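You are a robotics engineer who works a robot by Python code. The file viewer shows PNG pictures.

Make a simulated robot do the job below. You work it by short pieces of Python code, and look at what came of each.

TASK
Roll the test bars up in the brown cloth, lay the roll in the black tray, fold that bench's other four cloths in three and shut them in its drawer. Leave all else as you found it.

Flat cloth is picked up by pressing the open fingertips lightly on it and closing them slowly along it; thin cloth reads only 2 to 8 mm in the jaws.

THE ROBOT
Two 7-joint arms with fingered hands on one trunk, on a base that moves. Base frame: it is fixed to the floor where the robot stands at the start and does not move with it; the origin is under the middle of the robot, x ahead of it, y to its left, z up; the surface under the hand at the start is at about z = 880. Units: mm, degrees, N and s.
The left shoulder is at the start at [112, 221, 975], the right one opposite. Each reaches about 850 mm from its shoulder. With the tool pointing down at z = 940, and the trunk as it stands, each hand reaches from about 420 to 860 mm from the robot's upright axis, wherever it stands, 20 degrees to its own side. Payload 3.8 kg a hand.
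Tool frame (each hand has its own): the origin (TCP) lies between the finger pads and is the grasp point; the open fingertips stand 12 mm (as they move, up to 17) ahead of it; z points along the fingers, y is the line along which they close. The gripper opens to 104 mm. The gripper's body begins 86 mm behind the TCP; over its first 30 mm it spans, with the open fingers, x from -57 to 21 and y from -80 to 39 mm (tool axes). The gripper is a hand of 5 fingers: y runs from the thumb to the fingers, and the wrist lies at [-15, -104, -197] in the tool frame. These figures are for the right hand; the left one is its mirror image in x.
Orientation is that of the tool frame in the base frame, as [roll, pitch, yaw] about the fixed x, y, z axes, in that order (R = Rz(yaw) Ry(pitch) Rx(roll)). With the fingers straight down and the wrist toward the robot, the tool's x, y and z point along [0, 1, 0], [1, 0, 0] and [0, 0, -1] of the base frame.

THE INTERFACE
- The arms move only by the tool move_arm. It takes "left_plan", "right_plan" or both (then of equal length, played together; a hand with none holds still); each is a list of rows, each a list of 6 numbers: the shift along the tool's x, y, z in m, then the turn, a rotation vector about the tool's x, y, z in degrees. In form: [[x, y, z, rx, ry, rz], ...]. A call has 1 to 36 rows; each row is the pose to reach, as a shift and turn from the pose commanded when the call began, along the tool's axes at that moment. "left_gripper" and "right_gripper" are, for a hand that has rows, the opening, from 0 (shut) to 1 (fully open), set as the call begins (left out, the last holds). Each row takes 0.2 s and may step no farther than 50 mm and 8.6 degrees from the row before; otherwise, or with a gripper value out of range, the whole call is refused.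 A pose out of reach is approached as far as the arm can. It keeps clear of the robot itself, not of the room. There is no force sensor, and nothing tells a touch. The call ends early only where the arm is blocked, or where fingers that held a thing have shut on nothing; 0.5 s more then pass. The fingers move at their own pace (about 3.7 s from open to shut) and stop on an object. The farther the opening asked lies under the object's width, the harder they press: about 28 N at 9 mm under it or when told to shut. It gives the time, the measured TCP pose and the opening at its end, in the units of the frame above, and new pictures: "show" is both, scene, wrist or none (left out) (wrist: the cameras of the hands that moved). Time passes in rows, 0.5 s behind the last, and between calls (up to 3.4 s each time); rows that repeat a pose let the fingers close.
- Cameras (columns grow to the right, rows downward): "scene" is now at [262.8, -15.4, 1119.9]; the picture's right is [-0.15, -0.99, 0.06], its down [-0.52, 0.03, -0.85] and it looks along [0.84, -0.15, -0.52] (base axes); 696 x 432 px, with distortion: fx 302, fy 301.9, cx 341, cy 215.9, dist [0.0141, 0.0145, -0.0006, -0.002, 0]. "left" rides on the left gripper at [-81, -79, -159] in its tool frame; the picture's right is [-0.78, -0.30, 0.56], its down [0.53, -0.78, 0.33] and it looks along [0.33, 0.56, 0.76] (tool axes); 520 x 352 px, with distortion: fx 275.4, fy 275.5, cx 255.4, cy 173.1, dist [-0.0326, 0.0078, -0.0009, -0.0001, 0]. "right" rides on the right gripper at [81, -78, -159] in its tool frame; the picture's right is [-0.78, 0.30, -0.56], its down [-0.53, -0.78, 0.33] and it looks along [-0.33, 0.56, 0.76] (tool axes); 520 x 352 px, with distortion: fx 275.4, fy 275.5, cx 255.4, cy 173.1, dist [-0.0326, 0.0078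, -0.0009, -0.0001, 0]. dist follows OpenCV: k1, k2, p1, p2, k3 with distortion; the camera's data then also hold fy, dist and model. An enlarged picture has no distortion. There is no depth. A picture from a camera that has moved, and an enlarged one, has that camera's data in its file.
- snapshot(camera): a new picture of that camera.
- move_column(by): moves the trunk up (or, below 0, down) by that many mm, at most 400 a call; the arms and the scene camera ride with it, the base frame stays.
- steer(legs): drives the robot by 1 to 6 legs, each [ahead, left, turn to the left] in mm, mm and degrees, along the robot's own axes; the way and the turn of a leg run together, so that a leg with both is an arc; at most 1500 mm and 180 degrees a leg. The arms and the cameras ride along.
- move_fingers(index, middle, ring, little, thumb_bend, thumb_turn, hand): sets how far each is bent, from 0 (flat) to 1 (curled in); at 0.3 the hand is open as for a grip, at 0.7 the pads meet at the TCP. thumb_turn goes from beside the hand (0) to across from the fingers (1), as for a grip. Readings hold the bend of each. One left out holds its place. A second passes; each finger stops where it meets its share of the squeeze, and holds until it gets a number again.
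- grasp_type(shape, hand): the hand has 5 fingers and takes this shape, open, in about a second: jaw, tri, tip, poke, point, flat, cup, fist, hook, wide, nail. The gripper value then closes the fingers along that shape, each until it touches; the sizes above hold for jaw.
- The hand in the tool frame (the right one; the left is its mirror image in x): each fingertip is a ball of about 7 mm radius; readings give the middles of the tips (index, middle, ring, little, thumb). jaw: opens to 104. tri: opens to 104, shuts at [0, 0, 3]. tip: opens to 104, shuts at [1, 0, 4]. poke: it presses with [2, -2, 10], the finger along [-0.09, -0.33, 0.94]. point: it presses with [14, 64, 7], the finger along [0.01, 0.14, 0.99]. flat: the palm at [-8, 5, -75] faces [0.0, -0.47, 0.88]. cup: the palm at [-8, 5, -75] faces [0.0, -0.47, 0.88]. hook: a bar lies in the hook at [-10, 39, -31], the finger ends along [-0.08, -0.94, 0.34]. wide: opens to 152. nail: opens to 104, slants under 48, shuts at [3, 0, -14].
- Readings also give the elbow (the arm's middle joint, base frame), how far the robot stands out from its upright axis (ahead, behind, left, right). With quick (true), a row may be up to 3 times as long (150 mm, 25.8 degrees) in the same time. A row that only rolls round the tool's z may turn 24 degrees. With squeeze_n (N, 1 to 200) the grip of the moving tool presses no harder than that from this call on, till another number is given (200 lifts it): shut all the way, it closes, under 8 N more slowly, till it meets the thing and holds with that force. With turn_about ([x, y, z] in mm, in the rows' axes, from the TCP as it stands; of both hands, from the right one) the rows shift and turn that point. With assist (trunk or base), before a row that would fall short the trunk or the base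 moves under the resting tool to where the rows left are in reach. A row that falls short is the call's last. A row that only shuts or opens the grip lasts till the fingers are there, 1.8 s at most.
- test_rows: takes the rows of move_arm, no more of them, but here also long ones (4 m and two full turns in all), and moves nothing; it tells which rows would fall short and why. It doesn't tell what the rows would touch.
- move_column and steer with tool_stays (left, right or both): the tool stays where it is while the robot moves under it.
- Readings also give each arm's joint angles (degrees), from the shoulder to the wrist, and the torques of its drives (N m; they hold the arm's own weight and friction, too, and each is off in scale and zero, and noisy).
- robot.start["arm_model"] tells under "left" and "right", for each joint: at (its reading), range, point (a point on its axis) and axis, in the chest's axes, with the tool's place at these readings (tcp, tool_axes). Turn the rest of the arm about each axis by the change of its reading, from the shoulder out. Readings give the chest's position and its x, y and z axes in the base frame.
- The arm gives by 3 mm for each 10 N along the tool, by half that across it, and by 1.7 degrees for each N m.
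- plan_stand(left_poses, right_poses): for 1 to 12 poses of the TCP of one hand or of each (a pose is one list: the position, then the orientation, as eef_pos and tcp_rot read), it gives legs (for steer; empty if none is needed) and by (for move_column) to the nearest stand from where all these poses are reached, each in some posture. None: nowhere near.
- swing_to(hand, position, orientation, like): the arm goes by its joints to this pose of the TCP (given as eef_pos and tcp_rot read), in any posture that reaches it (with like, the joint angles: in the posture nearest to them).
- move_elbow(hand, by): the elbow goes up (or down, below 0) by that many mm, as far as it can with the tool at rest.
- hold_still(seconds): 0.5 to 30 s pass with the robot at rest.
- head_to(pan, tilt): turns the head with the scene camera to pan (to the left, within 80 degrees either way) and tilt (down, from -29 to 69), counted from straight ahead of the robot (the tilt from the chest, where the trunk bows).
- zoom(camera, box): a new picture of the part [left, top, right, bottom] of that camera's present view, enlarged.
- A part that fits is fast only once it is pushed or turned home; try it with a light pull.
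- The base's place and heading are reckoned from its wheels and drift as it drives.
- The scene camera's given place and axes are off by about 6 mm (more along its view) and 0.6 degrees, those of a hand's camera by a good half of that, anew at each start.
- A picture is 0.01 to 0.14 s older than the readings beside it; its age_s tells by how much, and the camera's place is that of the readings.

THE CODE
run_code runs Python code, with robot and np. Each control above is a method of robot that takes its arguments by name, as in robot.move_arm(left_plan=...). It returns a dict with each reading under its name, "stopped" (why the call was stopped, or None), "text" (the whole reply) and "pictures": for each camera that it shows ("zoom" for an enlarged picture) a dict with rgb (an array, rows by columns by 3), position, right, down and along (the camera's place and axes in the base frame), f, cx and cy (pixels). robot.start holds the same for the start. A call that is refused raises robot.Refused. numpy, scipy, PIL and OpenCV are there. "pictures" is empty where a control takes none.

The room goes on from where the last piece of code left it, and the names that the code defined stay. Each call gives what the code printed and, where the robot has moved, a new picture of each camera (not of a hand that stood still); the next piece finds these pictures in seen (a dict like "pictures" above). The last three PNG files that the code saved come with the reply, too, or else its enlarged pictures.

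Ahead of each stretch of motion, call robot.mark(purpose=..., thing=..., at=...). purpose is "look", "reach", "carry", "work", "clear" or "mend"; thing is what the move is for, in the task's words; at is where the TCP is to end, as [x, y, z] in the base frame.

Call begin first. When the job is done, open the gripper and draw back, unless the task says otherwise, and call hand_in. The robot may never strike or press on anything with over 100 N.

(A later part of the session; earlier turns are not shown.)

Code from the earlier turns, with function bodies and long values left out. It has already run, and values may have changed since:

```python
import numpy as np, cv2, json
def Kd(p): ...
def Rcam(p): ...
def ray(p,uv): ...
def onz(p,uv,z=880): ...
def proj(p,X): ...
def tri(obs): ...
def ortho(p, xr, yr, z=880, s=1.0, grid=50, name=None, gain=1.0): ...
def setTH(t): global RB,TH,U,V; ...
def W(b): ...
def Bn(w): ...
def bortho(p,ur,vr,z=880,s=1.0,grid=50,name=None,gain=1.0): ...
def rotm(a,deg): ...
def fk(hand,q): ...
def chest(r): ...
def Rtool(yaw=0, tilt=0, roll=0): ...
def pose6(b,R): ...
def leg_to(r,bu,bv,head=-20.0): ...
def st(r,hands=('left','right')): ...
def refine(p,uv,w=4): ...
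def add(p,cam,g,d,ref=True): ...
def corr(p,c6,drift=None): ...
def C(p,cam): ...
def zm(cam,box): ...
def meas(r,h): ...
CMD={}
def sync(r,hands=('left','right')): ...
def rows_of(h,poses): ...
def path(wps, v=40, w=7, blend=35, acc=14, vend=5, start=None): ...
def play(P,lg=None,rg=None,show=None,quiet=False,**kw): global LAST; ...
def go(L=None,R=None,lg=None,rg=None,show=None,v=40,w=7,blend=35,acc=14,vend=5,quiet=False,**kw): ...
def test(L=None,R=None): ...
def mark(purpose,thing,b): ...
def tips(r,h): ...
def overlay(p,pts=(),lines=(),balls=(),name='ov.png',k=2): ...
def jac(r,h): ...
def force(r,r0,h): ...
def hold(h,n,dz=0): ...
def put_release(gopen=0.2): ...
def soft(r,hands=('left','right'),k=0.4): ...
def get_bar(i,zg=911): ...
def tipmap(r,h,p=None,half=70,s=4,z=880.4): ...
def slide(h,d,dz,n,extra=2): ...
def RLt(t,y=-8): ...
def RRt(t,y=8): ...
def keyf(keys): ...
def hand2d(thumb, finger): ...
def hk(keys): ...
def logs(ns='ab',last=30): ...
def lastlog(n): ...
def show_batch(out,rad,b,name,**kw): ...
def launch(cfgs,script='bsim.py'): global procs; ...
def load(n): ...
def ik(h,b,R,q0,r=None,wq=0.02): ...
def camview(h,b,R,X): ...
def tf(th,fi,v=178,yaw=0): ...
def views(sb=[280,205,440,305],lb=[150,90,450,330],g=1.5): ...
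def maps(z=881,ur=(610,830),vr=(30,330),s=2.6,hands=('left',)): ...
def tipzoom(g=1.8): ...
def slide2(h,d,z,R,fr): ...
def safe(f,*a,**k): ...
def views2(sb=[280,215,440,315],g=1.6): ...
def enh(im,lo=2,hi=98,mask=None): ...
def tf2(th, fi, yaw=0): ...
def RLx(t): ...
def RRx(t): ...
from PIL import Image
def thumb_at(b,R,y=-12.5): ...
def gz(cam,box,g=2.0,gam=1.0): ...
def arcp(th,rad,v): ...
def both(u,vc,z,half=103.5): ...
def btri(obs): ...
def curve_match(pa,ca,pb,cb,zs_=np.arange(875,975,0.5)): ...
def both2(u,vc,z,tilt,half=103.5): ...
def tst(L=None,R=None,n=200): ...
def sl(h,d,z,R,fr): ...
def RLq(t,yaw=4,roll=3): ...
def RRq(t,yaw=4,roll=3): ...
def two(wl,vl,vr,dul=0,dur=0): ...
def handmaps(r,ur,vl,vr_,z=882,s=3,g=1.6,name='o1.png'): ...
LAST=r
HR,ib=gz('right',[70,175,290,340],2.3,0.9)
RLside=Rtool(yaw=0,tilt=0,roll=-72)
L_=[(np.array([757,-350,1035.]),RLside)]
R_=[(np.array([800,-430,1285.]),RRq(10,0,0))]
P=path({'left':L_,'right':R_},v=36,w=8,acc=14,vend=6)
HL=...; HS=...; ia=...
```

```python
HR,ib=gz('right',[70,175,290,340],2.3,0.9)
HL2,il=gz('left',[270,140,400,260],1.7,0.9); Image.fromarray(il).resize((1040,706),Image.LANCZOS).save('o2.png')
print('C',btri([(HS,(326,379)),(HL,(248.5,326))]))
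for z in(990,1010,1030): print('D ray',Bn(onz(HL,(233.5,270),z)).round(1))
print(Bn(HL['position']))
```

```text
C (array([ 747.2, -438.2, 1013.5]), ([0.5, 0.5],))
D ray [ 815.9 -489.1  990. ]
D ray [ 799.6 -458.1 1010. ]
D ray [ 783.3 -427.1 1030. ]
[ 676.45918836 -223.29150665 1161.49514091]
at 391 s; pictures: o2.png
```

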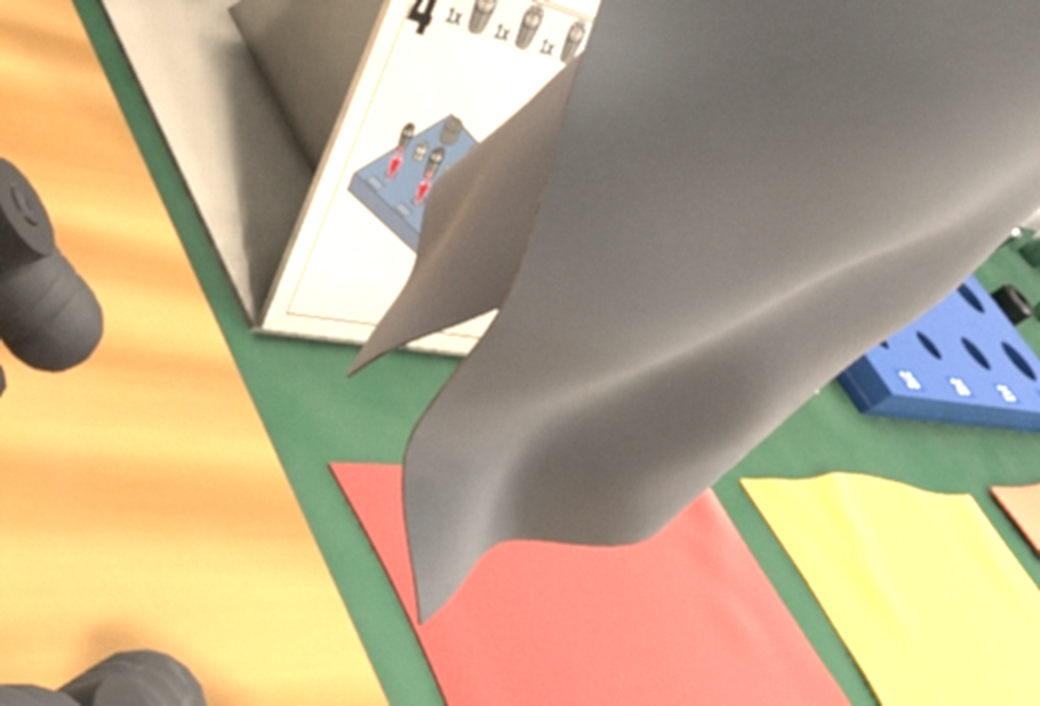

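```python
r=safe(go,L=[(np.array([756,-400,1036.]),RLside),(np.array([757,-442,1031.]),RLside)],v=24,acc=10,vend=5)
HS,ia=gz('scene',[410,190,540,272],2.2,0.9); Image.fromarray(ia).save('o1.png')
HL,il=gz('left',[190,130,380,300],1.8,0.9); Image.fromarray(il).resize((1040,706),Image.LANCZOS).save('o2.png')
```

```text
left t 392.5 at [ 754.2 -444.  1031.9] err [-2.8 -2.   0.9] rot err [-0.  -0.2 -0.3] open 36.9 q [57, 17, -80, 87, 4, -19, 134]
at 392 s; pictures: scene, left, o1.png, o2.png
```

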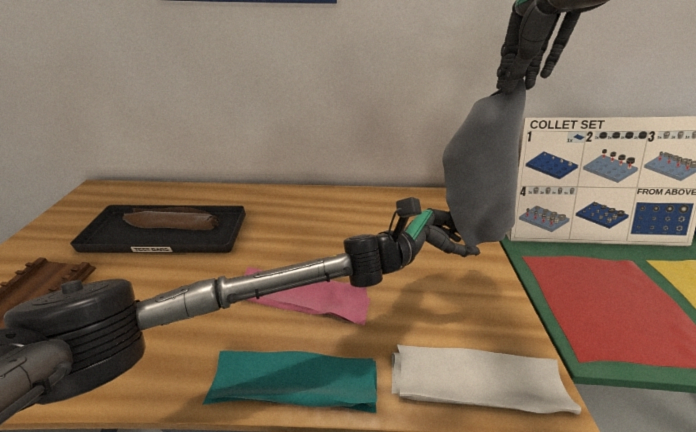

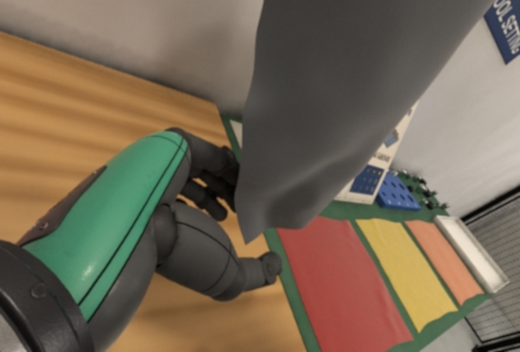

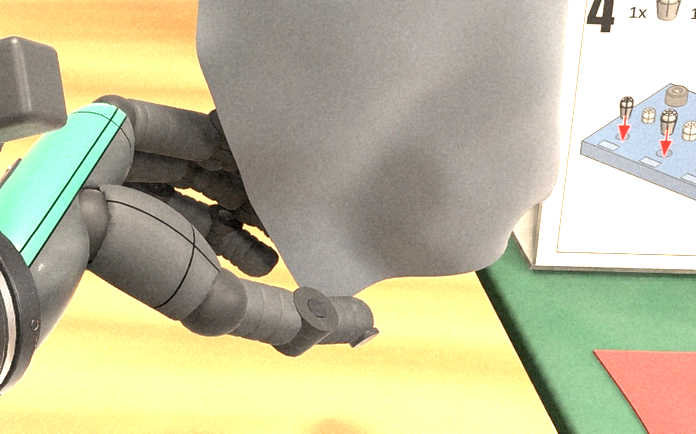

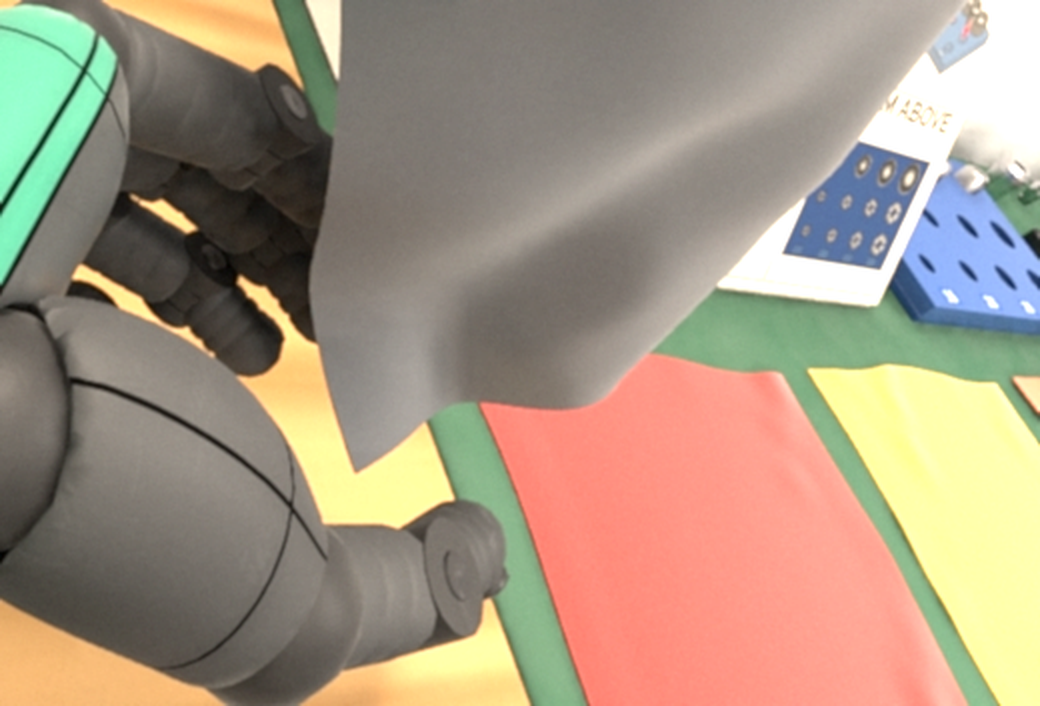

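```python
HR,ib=gz('right',[70,250,230,352],2.0,0.9); Image.fromarray(ib).resize((1040,706),Image.LANCZOS).save('o1.png')
p,R=meas(LAST,'left')
for nm,t in(('tcp',[0,0,3]),('index',[-6,0,4]),('middle',[11,0,4])):
    X=W(p+R@np.array(t,float)); print(nm,(p+R@np.array(t,float)).round(1),proj(HL,X[None])*2,proj(HS,X[None]),proj(HR,X[None])*2)
for z in(1005,1013,1020): print(Bn(onz(HL,(178.5,235),z)).round(1))
```

```text
tcp [ 754.2 -446.9 1031. ] [[422.62959094 389.20585199]] [[356.0631448  260.11145621]] [[394.33449146 511.80587518]]
index [ 754.2 -449.7 1036.4] [[453.37049835 374.09344428]] [[369.27160173 248.96699134]] [[416.45048201 514.70924389]]
middle [ 754.3 -444.4 1020.2] [[376.44925103 419.26440577]] [[339.6766004  282.39146634]] [[366.31973351 511.83634621]]
[ 752.2 -450.  1005. ]
[ 748.2 -443.  1013. ]
[ 744.7 -436.8 1020. ]
at 392 s; pictures: o1.png
```

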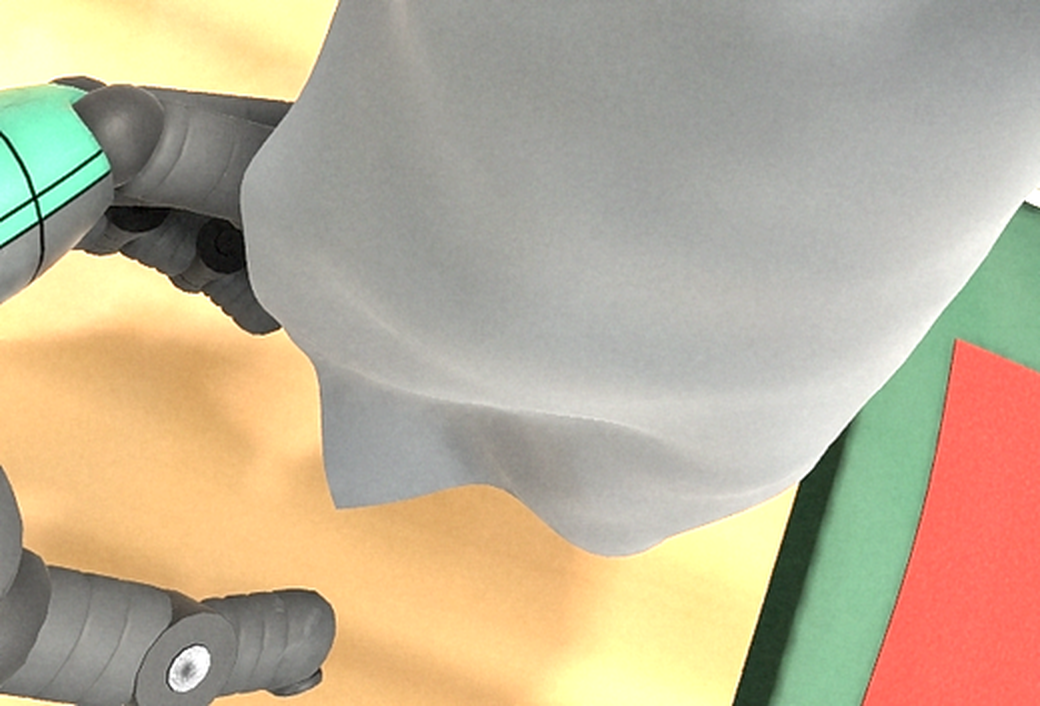

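```python
c=btri([(HL,(178.5,235)),(HR,(168,254))]); print(c)
c=c[0]; tgt=c+np.array([12+2.5,0+2,25.]); print(tgt)
mark('work','grey cloth',tgt)
p0=CMD['left'][0]
r=safe(play,{'left':[(p0+(tgt-p0)*f,RLside) for f in(0.7,1,1,1,1,1)]},lg=0,squeeze_n=12)
print(r['left_opening'],np.array(r['left_fingertips']).round(0).tolist())
HS,ia=gz('scene',[410,190,540,272],2.2,0.9); Image.fromarray(ia).save('o1.png')
HL,il=gz('left',[190,130,380,300],1.8,0.9); Image.fromarray(il).save('o2.png')
```

```text
(array([ 751.4, -441.9, 1012.6]), ([3.3, 3.3],))
[ 765.9 -439.9 1037.6]
left t 394.1 at [ 764.  -441.8 1038.9] err [-1.9 -1.9  1.3] rot err [-0.  -0.2 -0.3] open 0.0 q [59, 17, -80, 86, 6, -19, 134]
0.0 [[-8.0, 4.0, 4.0], [11.0, 4.0, 4.0], [28.0, 3.0, 1.0], [42.0, 7.0, -12.0], [-0.0, -9.0, 4.0]]
at 394 s; pictures: scene, left, o1.png, o2.png
```

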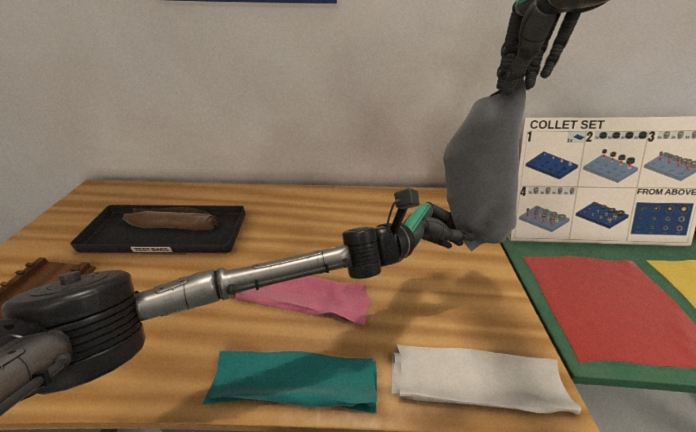

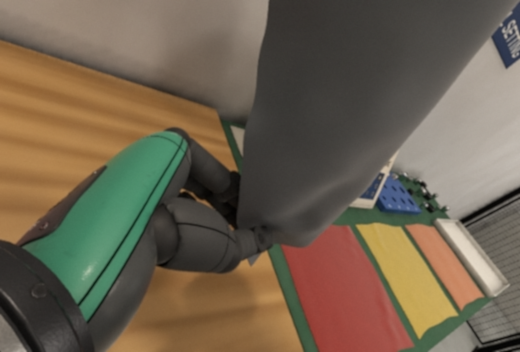

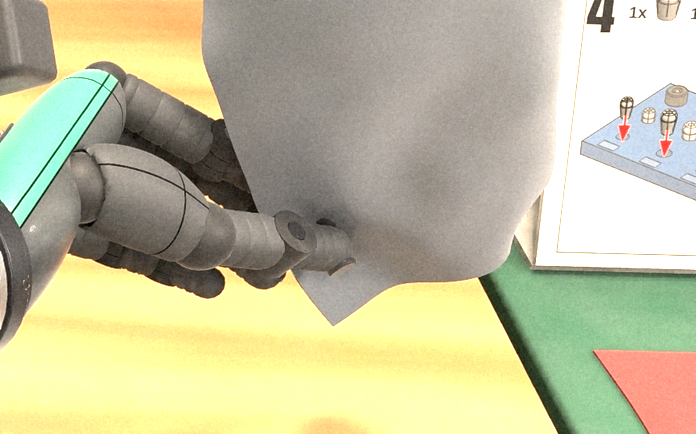

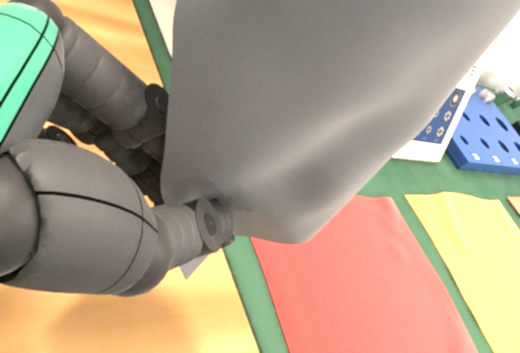

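```python
L_=[(np.array([768,-335,1120.]),Rtool(0,0,-52)),(np.array([770,-325,1225.]),Rtool(0,3,-28))]
R_=[(np.array([795,-505,1262.]),Rtool(0,8,15)),(np.array([785,-535,1150.]),Rtool(0,5,32))]
P=path({'left':L_,'right':R_},v=24,w=6,acc=8,vend=5,blend=45); print(len(P['left']),[int(np.linalg.norm(a[0]-b[0])) for a,b in zip(P['left'],P['right'])])
if tst(P['left'],P['right'],n=300):
    mark('work','grey cloth',[785,-535,1150])
    r=safe(play,P)
    for h in('left','right'): print(h,r[h+'_opening'],np.array(r[h+'_fingertips']).round(0).tolist())
    HS,ia=gz('scene',[330,110,630,310],2.2,0.9); Image.fromarray(ia).resize((1392,868),Image.LANCZOS).save('o1.png')
```

```text
13 [243, 232, 219, 212, 210, 209, 205, 198, 194, 198, 209, 219, 223]
    ['every row is in reach']
left t 399.1 at [ 768.  -327.4 1225.9] err [-2.  -2.4  0.9] rot err [-0.2 -0.2 -0. ] open 0.0 q [120, 24, -102, 98, 78, -53, 94]
right t 399.1 at [ 783.1 -536.5 1150. ] err [-1.9 -1.5  0. ] rot err [ 0.2 -0.3 -0.2] open 0.0 q [109, 81, -105, 102, 104, -42, 30]
left 0.0 [[-9.0, 3.0, 4.0], [12.0, 3.0, 4.0], [28.0, 0.0, 0.0], [42.0, 1.0, -12.0], [1.0, -6.0, 3.0]]
right 0.0 [[5.0, 5.0, 5.0], [-12.0, 4.0, 5.0], [-28.0, -0.0, 1.0], [-43.0, 1.0, -12.0], [-0.0, -3.0, 4.0]]
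at 399 s; pictures: scene, right, left, o1.png
```

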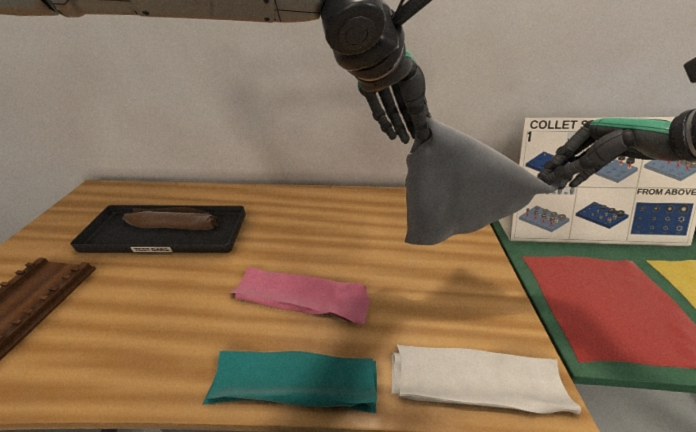

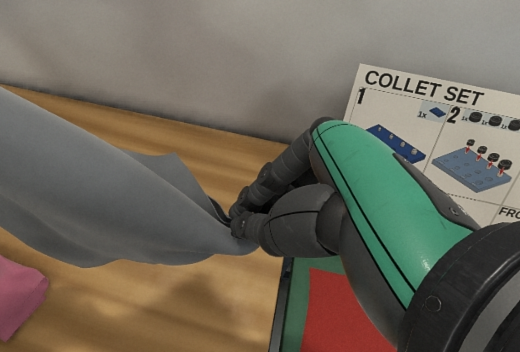

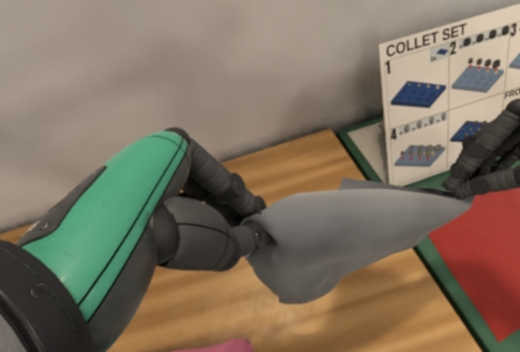

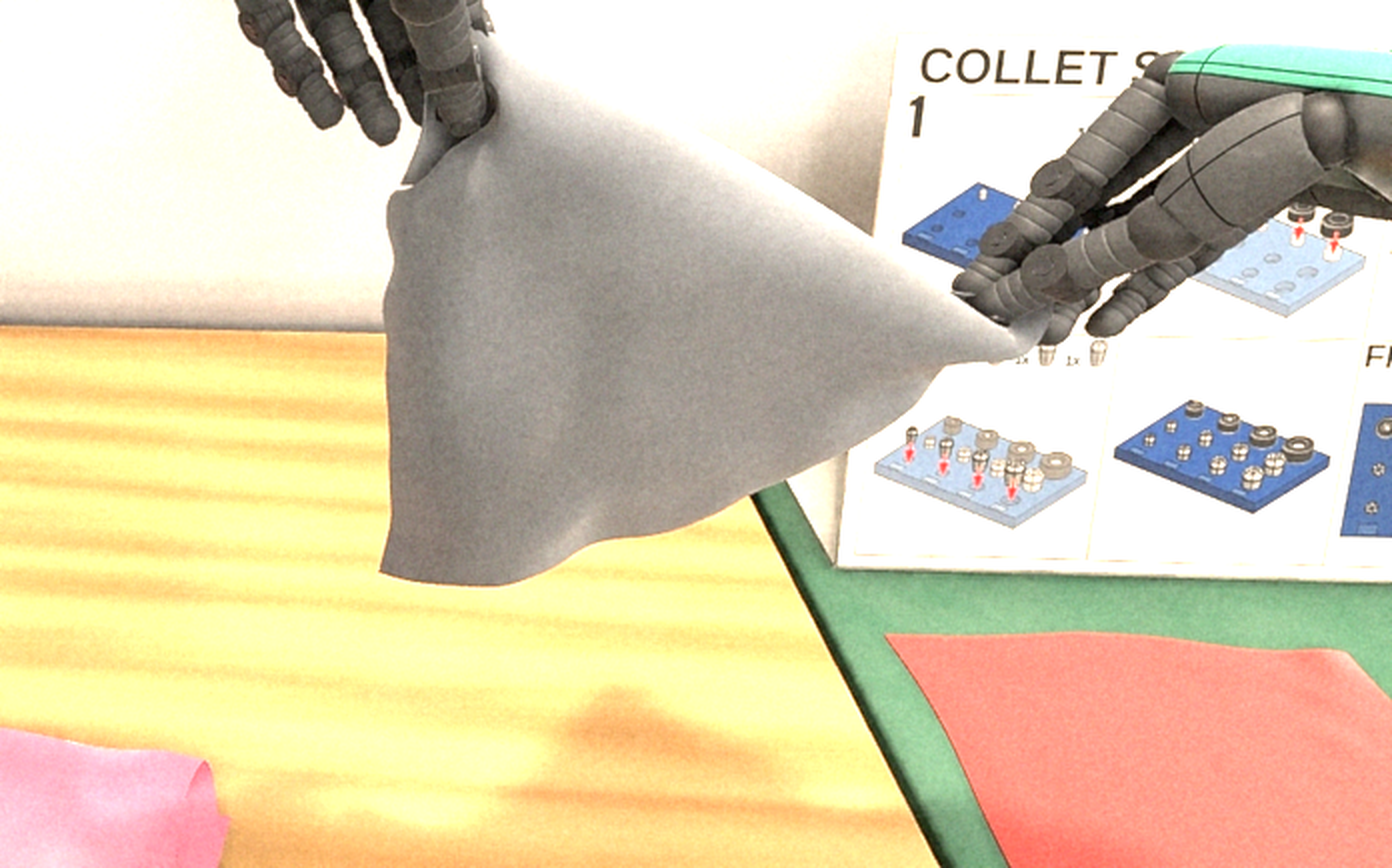

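```python
mark('clear','grey cloth',[770,-560,1060])
p0=CMD['right'][0]; R0=CMD['right'][1]
P=path({'right':[(p0+[0,-22,12],R0),(np.array([775,-580,1100.]),Rtool(0,3,52))]},v=16,w=5,acc=5,vend=8,blend=10)
r=safe(play,{'right':[(p0,R0)]+P['right']},rg=0.45)
print(r['left_opening'],np.array(r['left_fingertips']).round(0).tolist())
HS,ia=gz('scene',[330,110,630,310],2.2,0.9); Image.fromarray(ia).resize((1392,868),Image.LANCZOS).save('o1.png')
```

```text
right t 402.3 at [ 773.1 -581.  1100.2] err [-1.9 -1.   0.2] rot err [-0.1 -0.4 -0.2] open 46.8 q [94, 83, -103, 89, 149, -39, -8]
0.0 [[-9.0, 3.0, 4.0], [12.0, 3.0, 4.0], [28.0, 0.0, 0.0], [42.0, 1.0, -12.0], [1.0, -6.0, 3.0]]
at 402 s; pictures: scene, right, o1.png
```

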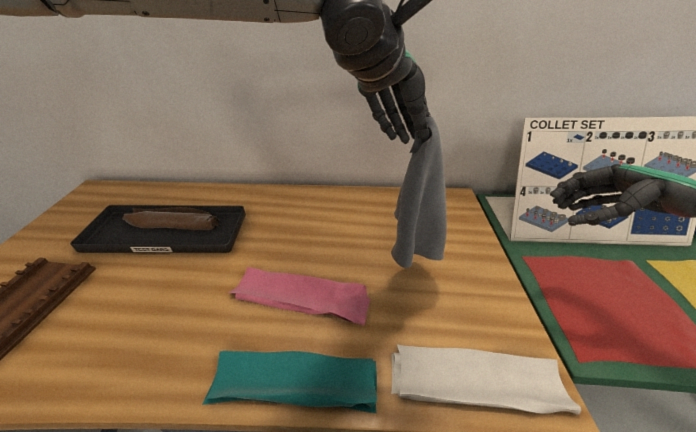

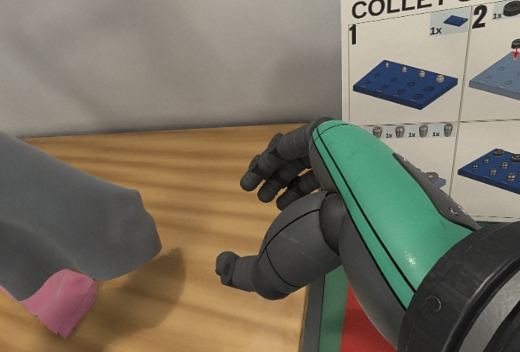

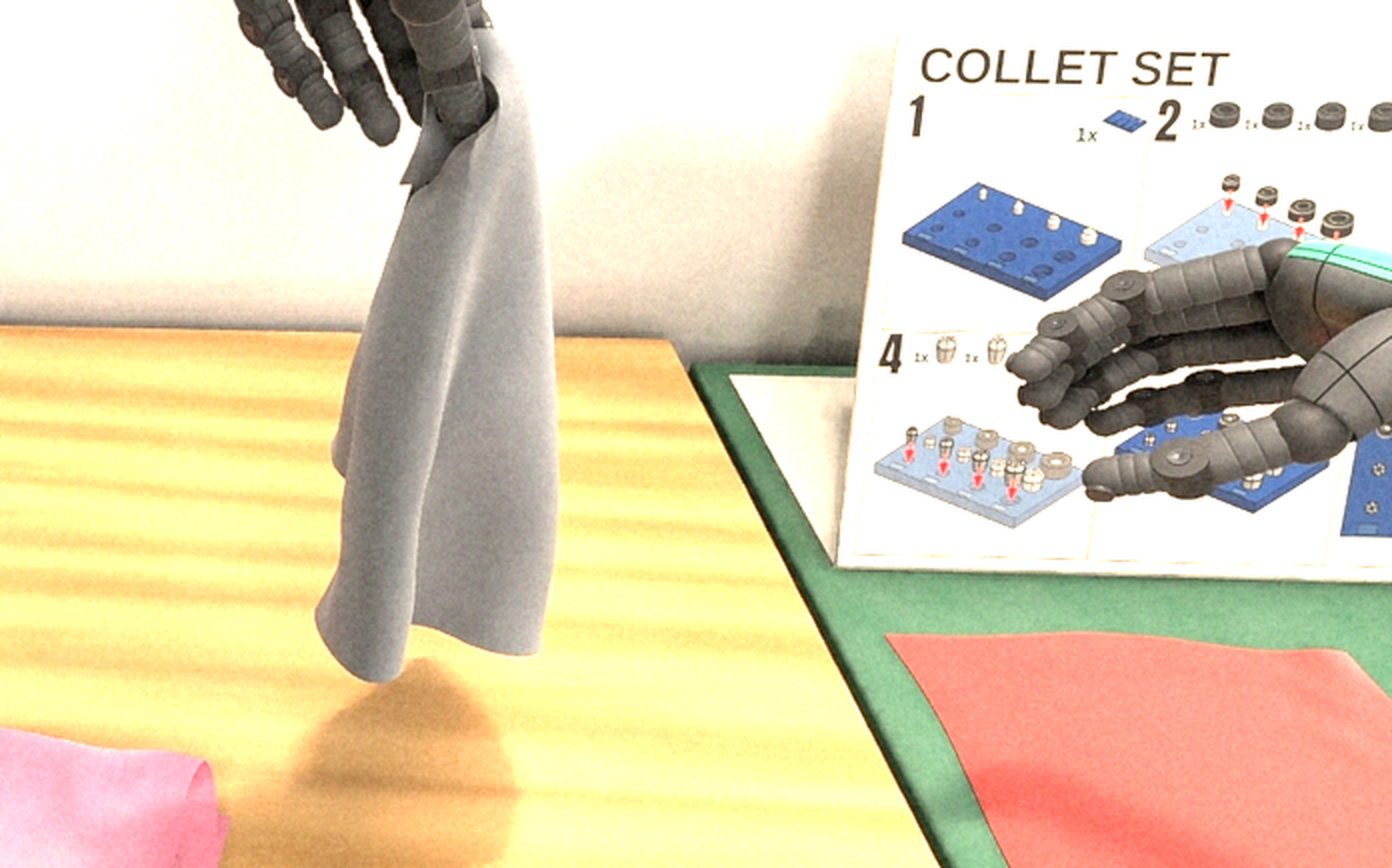

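```python
HL,il=gz('left',[180,150,420,352],2.0,0.9); Image.fromarray(il).resize((1040,706),Image.LANCZOS).save('o1.png')
HR,ib=gz('right',[0,100,280,340],2.0,0.9); Image.fromarray(ib).resize((1040,706),Image.LANCZOS).save('o2.png')
HS,ia=gz('scene',[330,110,530,290],2.2,0.9); Image.fromarray(ia).save('o3.png')
print(LAST["left joints allow a turn about the tool's z of"])
```

```text
Traceback (most recent call last):
  File "code187", line 5, in <module>
    print(LAST["left joints allow a turn about the tool's z of"])
          ~~~~^^^^^^^^^^^^^^^^^^^^^^^^^^^^^^^^^^^^^^^^^^^^^^^^^^
KeyError: "left joints allow a turn about the tool's z of"
at 406 s; pictures: o1.png, o2.png, o3.png
```

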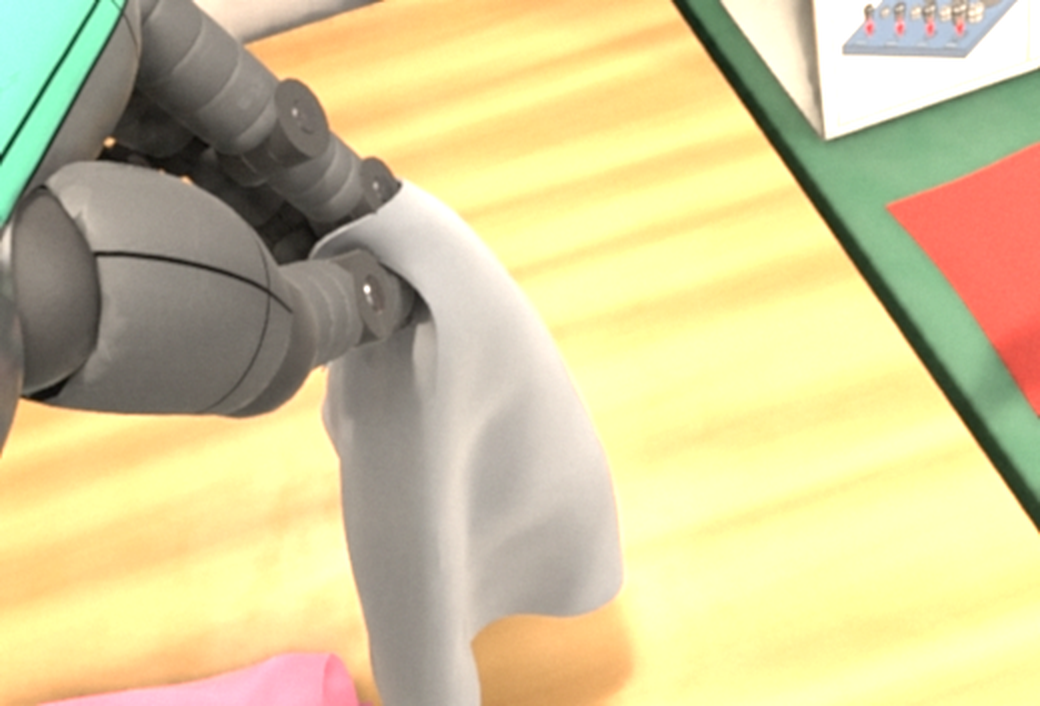

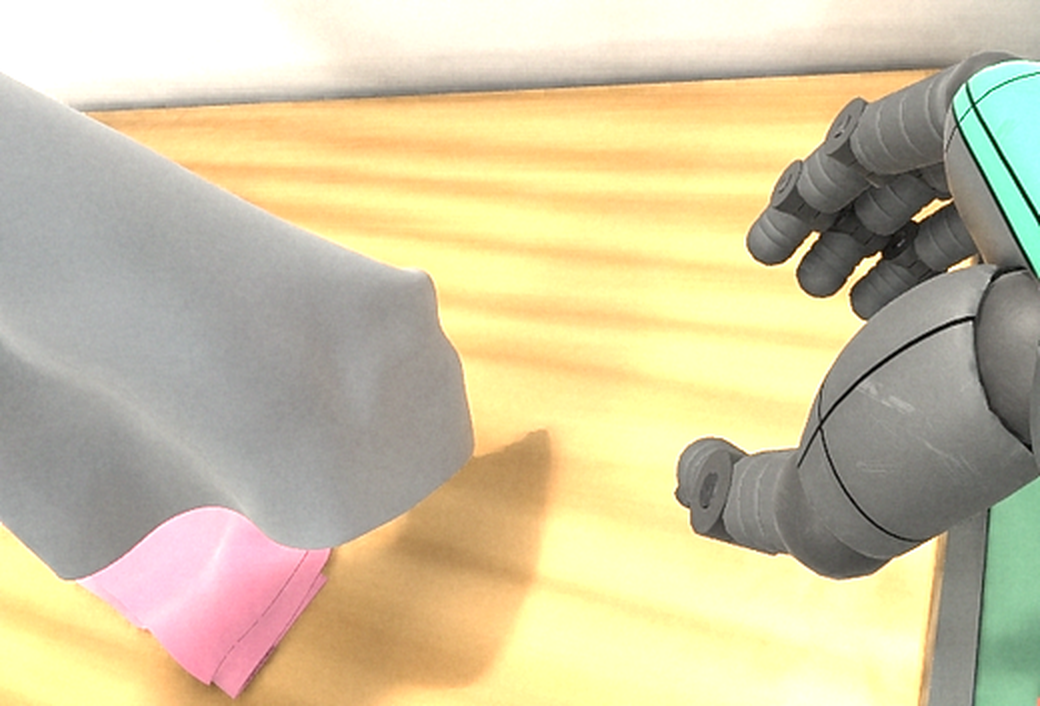

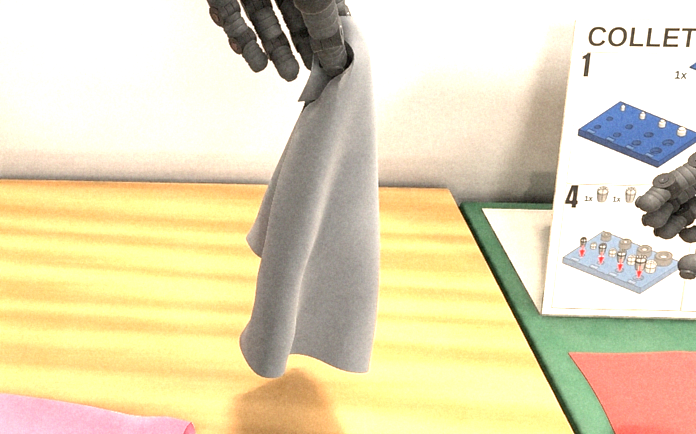

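```python
RLh=Rtool(-75,0,22)
L_=[(np.array([765,-345,1250.]),RLh)]; R_=[(np.array([760,-560,1060.]),Rtool(0,3,45))]
P=path({'left':L_,'right':R_},v=24,w=7.5,acc=8,vend=5); print(len(P['left']))
if tst(P['left'],P['right'],n=300):
    mark('work','grey cloth',[765,-345,1250])
    r=safe(play,P)
    print(r['left_opening'],np.array(r['left_fingertips']).round(0).tolist())
    HS,ia=gz('scene',[330,110,630,310],2.2,0.9); Image.fromarray(ia).resize((1392,868),Image.LANCZOS).save('o1.png')
```

```text
15
    ['every row is in reach']
left t 409.6 at [ 762.7 -347.1 1250.4] err [-2.3 -2.1  0.4] rot err [ 0.1 -0.2 -0.1] open 0.0 q [117, 14, -93, 82, 98, -57, -11]
right t 409.6 at [ 757.8 -561.5 1060.1] err [-2.2 -1.5  0.1] rot err [ 0.1 -0.4 -0.1] open 46.8 q [92, 85, -105, 96, 138, -31, -4]
0.0 [[-6.0, 3.0, 4.0], [12.0, 3.0, 4.0], [28.0, 0.0, 0.0], [42.0, 1.0, -12.0], [3.0, -5.0, 3.0]]
at 410 s; pictures: scene, right, left, o1.png
```

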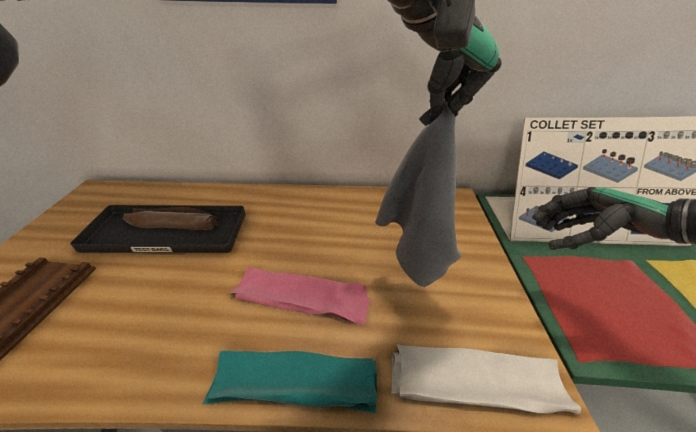

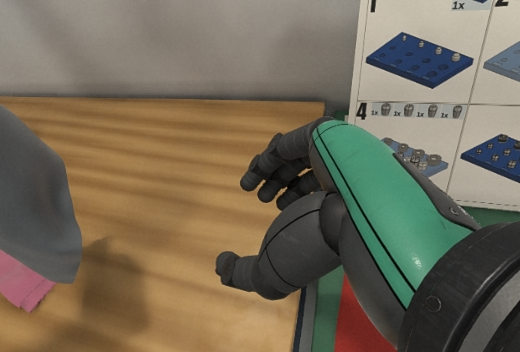

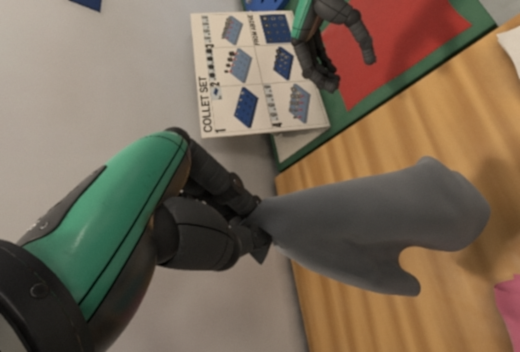

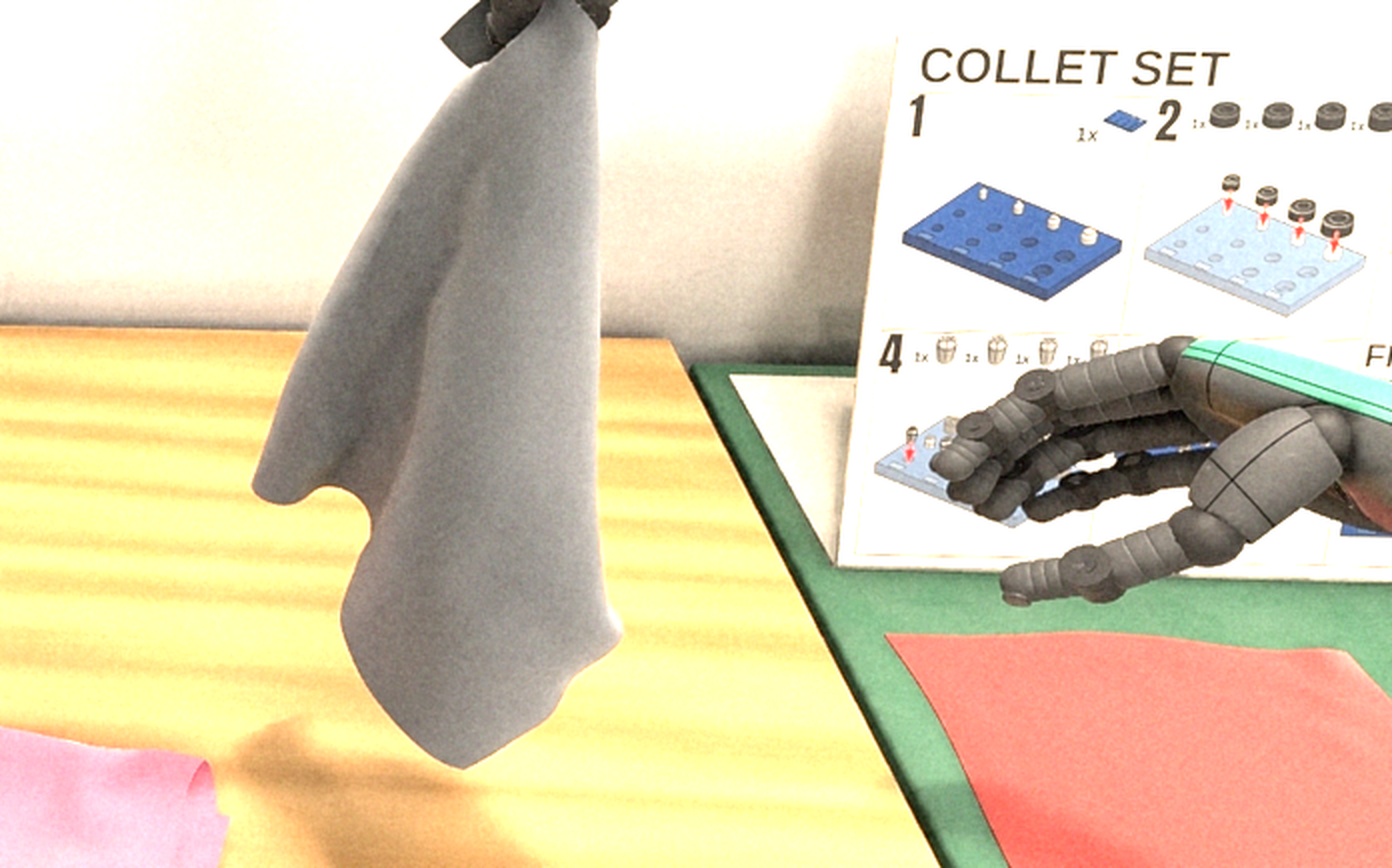

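```python
HR,ib=gz('right',[0,80,240,320],2.0,0.9); Image.fromarray(ib).resize((1040,706),Image.LANCZOS).save('o1.png')
HL,il=gz('left',[240,120,520,320],2.0,0.9); Image.fromarray(il).resize((1040,706),Image.LANCZOS).save('o2.png')
HS,ia=gz('scene',[330,110,630,310],2.2,0.9)
print(Bn(HR['position']),Bn(HL['position']))
```

```text
[ 671.3011787  -614.6026517  1225.19765932] [ 611.46776791 -306.30878308 1369.07646116]
at 412 s; pictures: o1.png, o2.png
```

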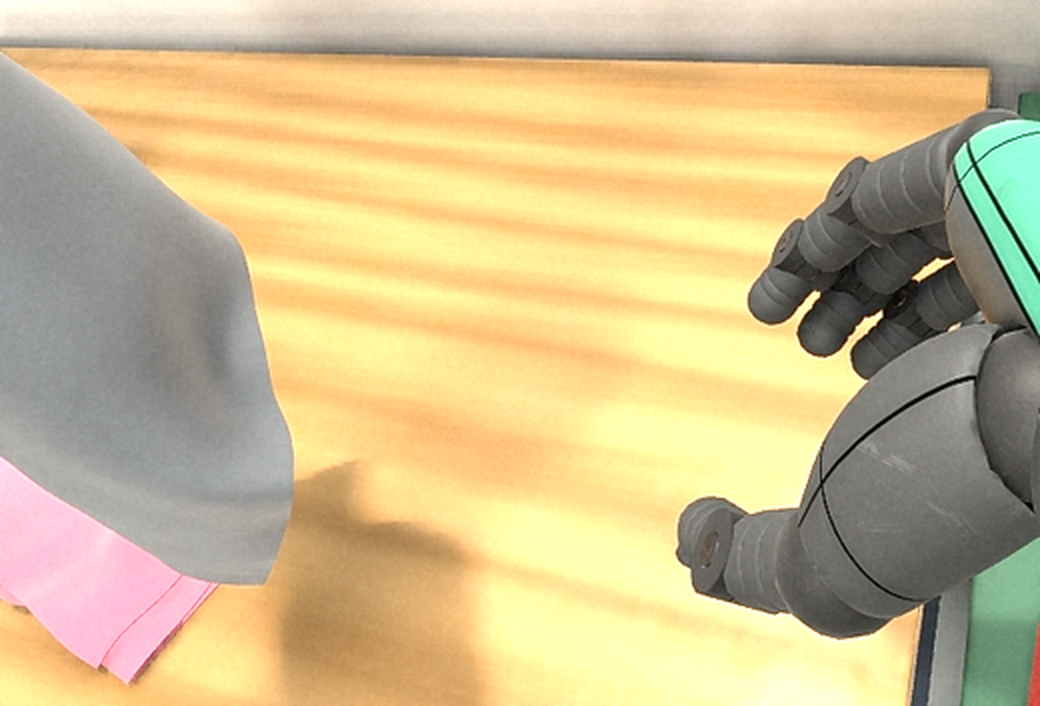

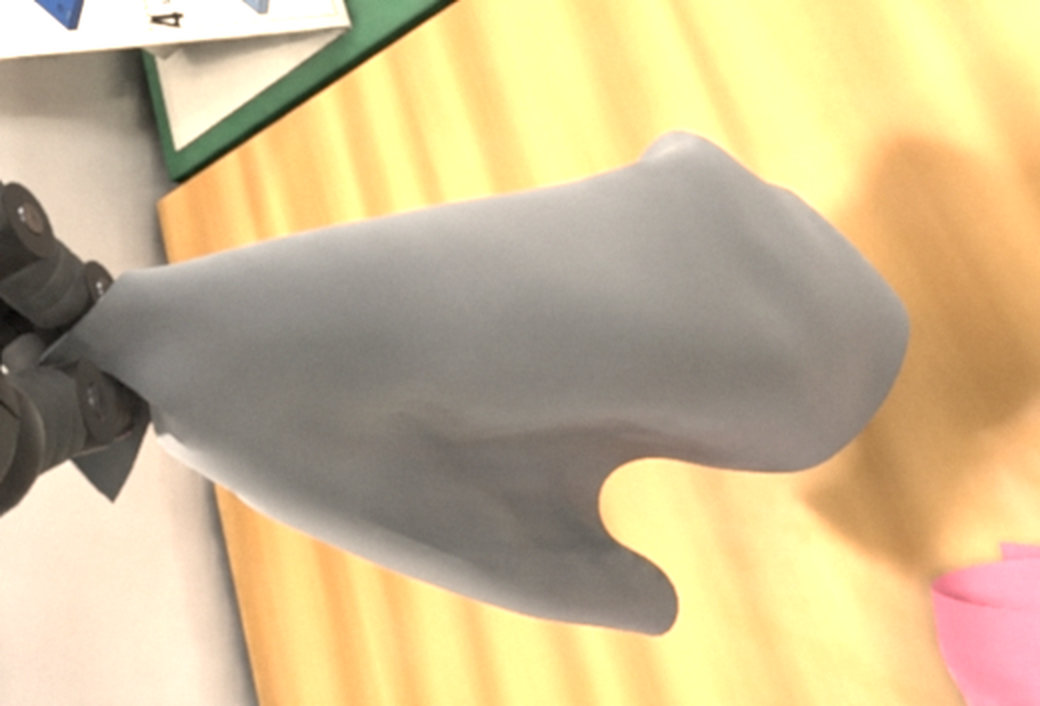

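```python
RLh=Rtool(-155,0,25)
L_=[(np.array([735,-350,1250.]),RLh)]
P=path({'left':L_},v=24,w=8,acc=8,vend=5); print(len(P['left']))
if tst(P['left'],n=300):
    r=safe(play,P)
    print(r['left_opening'],np.array(r['left_fingertips']).round(0).tolist())
    HS,ia=gz('scene',[330,110,630,310],2.2,0.9); Image.fromarray(ia).resize((1392,868),Image.LANCZOS).save('o1.png')
    HR,ib=gz('right',[0,80,240,320],2.0,0.9); Image.fromarray(ib).resize((1040,706),Image.LANCZOS).save('o2.png')
```

```text
13
    ['every row is in reach']
left t 414.9 at [ 732.3 -352.1 1251.3] err [-2.7 -2.1  1.3] rot err [-0.3 -0.  -0.1] open 0.0 q [102, -2, -71, 41, 126, -99, -109]
0.0 [[-6.0, 2.0, 5.0], [12.0, 4.0, 4.0], [28.0, 0.0, 0.0], [42.0, 1.0, -12.0], [4.0, -5.0, 3.0]]
at 416 s; pictures: scene, left, o1.png, o2.png
```

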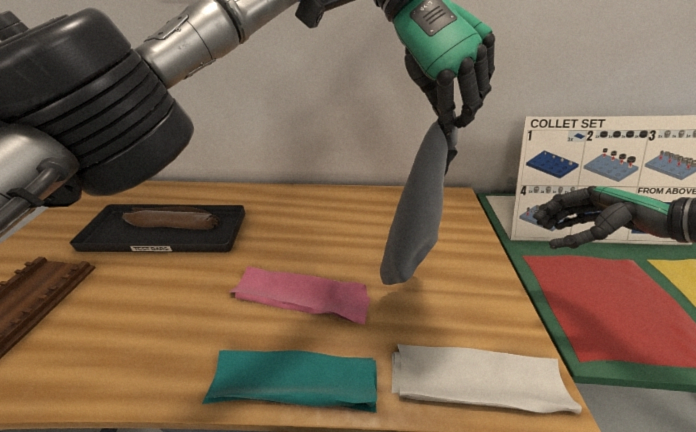

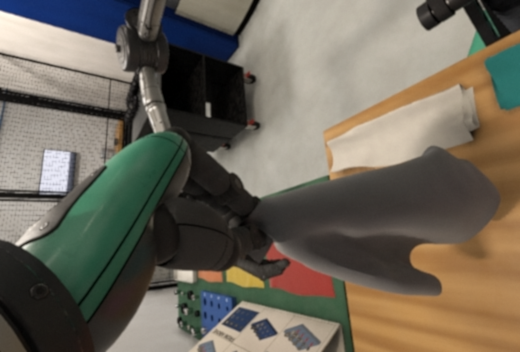

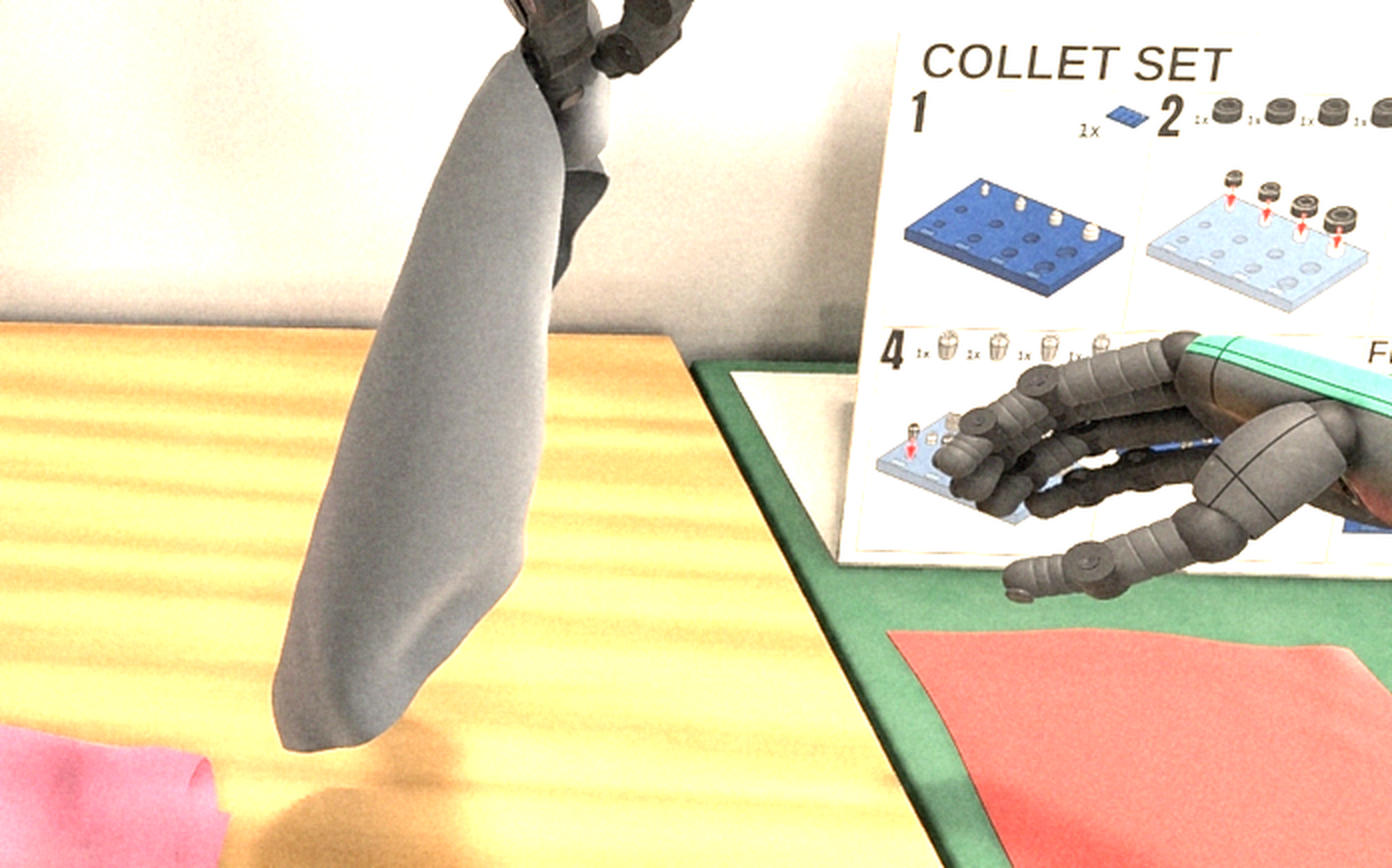

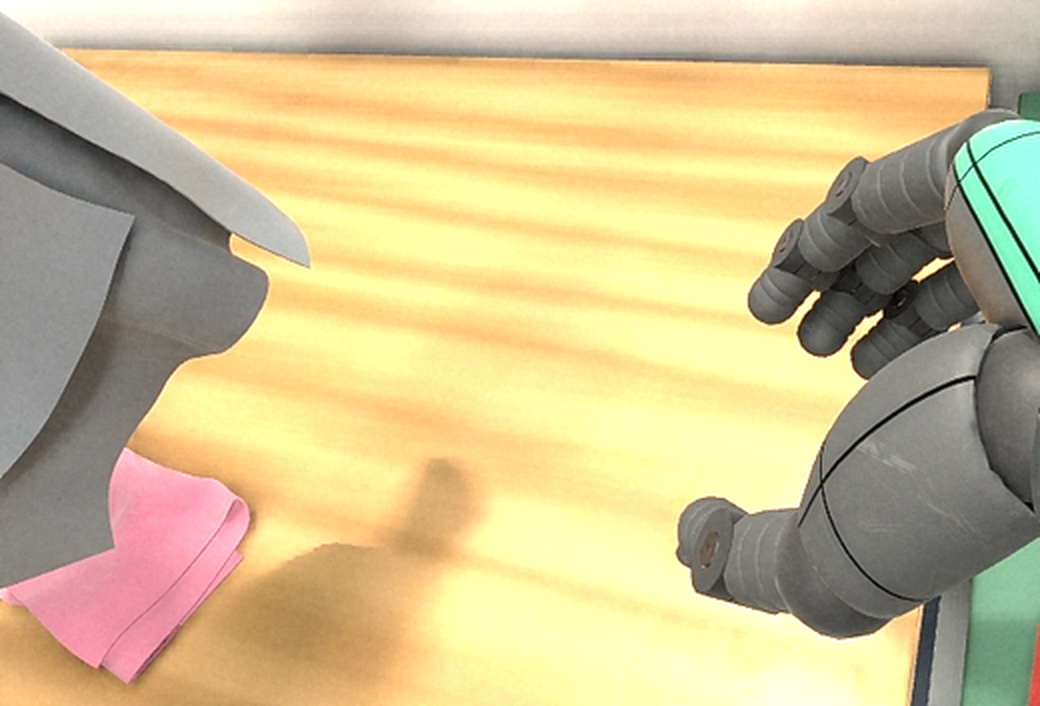

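```python
HR,ib=gz('right',[0,80,240,320],2.0,0.9); Image.fromarray(ib).resize((1040,706),Image.LANCZOS).save('o2.png')
HL,il=gz('left',[240,120,520,320],2.0,0.9); Image.fromarray(il).resize((1040,706),Image.LANCZOS).save('o1.png')
pc=meas(LAST,'left')[0]
for nm,uv in(('D',(155,133.5)),('B',(67,107)),('A',(56.5,273.5)),('Dfold',(134,143))):
    for z in(900,940,980,1000,1020,1040):
        X=onz(HR,uv,z); print(nm,Bn(X).round(),int(np.linalg.norm(Bn(X)-pc)),'left px',(proj(HL,X[None])*2).round(),'scene',(proj(HS,X[None])*2).round())
```

```text
D [ 886. -194.  900.] 414 left px [[-20000. -20000.]] scene [[ 98. 540.]]
D [ 859. -246.  940.] 352 left px [[1346.  791.]] scene [[193. 523.]]
D [ 833. -297.  980.] 294 left px [[1008.  675.]] scene [[302. 504.]]
D [ 820. -323. 1000.] 267 left px [[862. 625.]] scene [[363. 494.]]
D [ 807. -349. 1020.] 242 left px [[728. 580.]] scene [[429. 482.]]
D [ 793. -375. 1040.] 221 left px [[606. 538.]] scene [[501. 470.]]
B [908. -19. 900.] 515 left px [[-20000. -20000.]] scene [[-200.  499.]]
B [879. -92. 940.] 431 left px [[-20000. -20000.]] scene [[-91. 486.]]
B [ 850. -166.  980.] 349 left px [[-20000. -20000.]] scene [[ 36. 470.]]
B [ 835. -202. 1000.] 310 left px [[1623.  798.]] scene [[107. 461.]]
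B [ 821. -239. 1020.] 272 left px [[1290.  701.]] scene [[184. 452.]]
B [ 806. -275. 1040.] 236 left px [[1020.  621.]] scene [[268. 441.]]
A [ 710. -214.  900.] 378 left px [[1344.  218.]] scene [[113. 806.]]
A [ 705. -263.  940.] 324 left px [[1072.  228.]] scene [[227. 766.]]
A [ 701. -312.  980.] 276 left px [[833. 236.]] scene [[354. 722.]]
A [ 698. -337. 1000.] 254 left px [[724. 240.]] scene [[424. 698.]]
A [ 696. -362. 1020.] 234 left px [[621. 243.]] scene [[497. 672.]]
A [ 693. -386. 1040.] 217 left px [[523. 246.]] scene [[576. 645.]]
Dfold [ 868. -176.  900.] 415 left px [[-20000. -20000.]] scene [[ 62. 561.]]
Dfold [ 843. -230.  940.] 352 left px [[1424.  737.]] scene [[161. 543.]]
Dfold [ 819. -284.  980.] 293 left px [[1058.  631.]] scene [[274. 522.]]
Dfold [ 807. -311. 1000.] 265 left px [[902. 585.]] scene [[338. 511.]]
Dfold [ 795. -338. 1020.] 240 left px [[760. 544.]] scene [[406. 498.]]
Dfold [ 783. -365. 1040.] 217 left px [[631. 506.]] scene [[480. 485.]]
at 416 s; pictures: o2.png, o1.png
```

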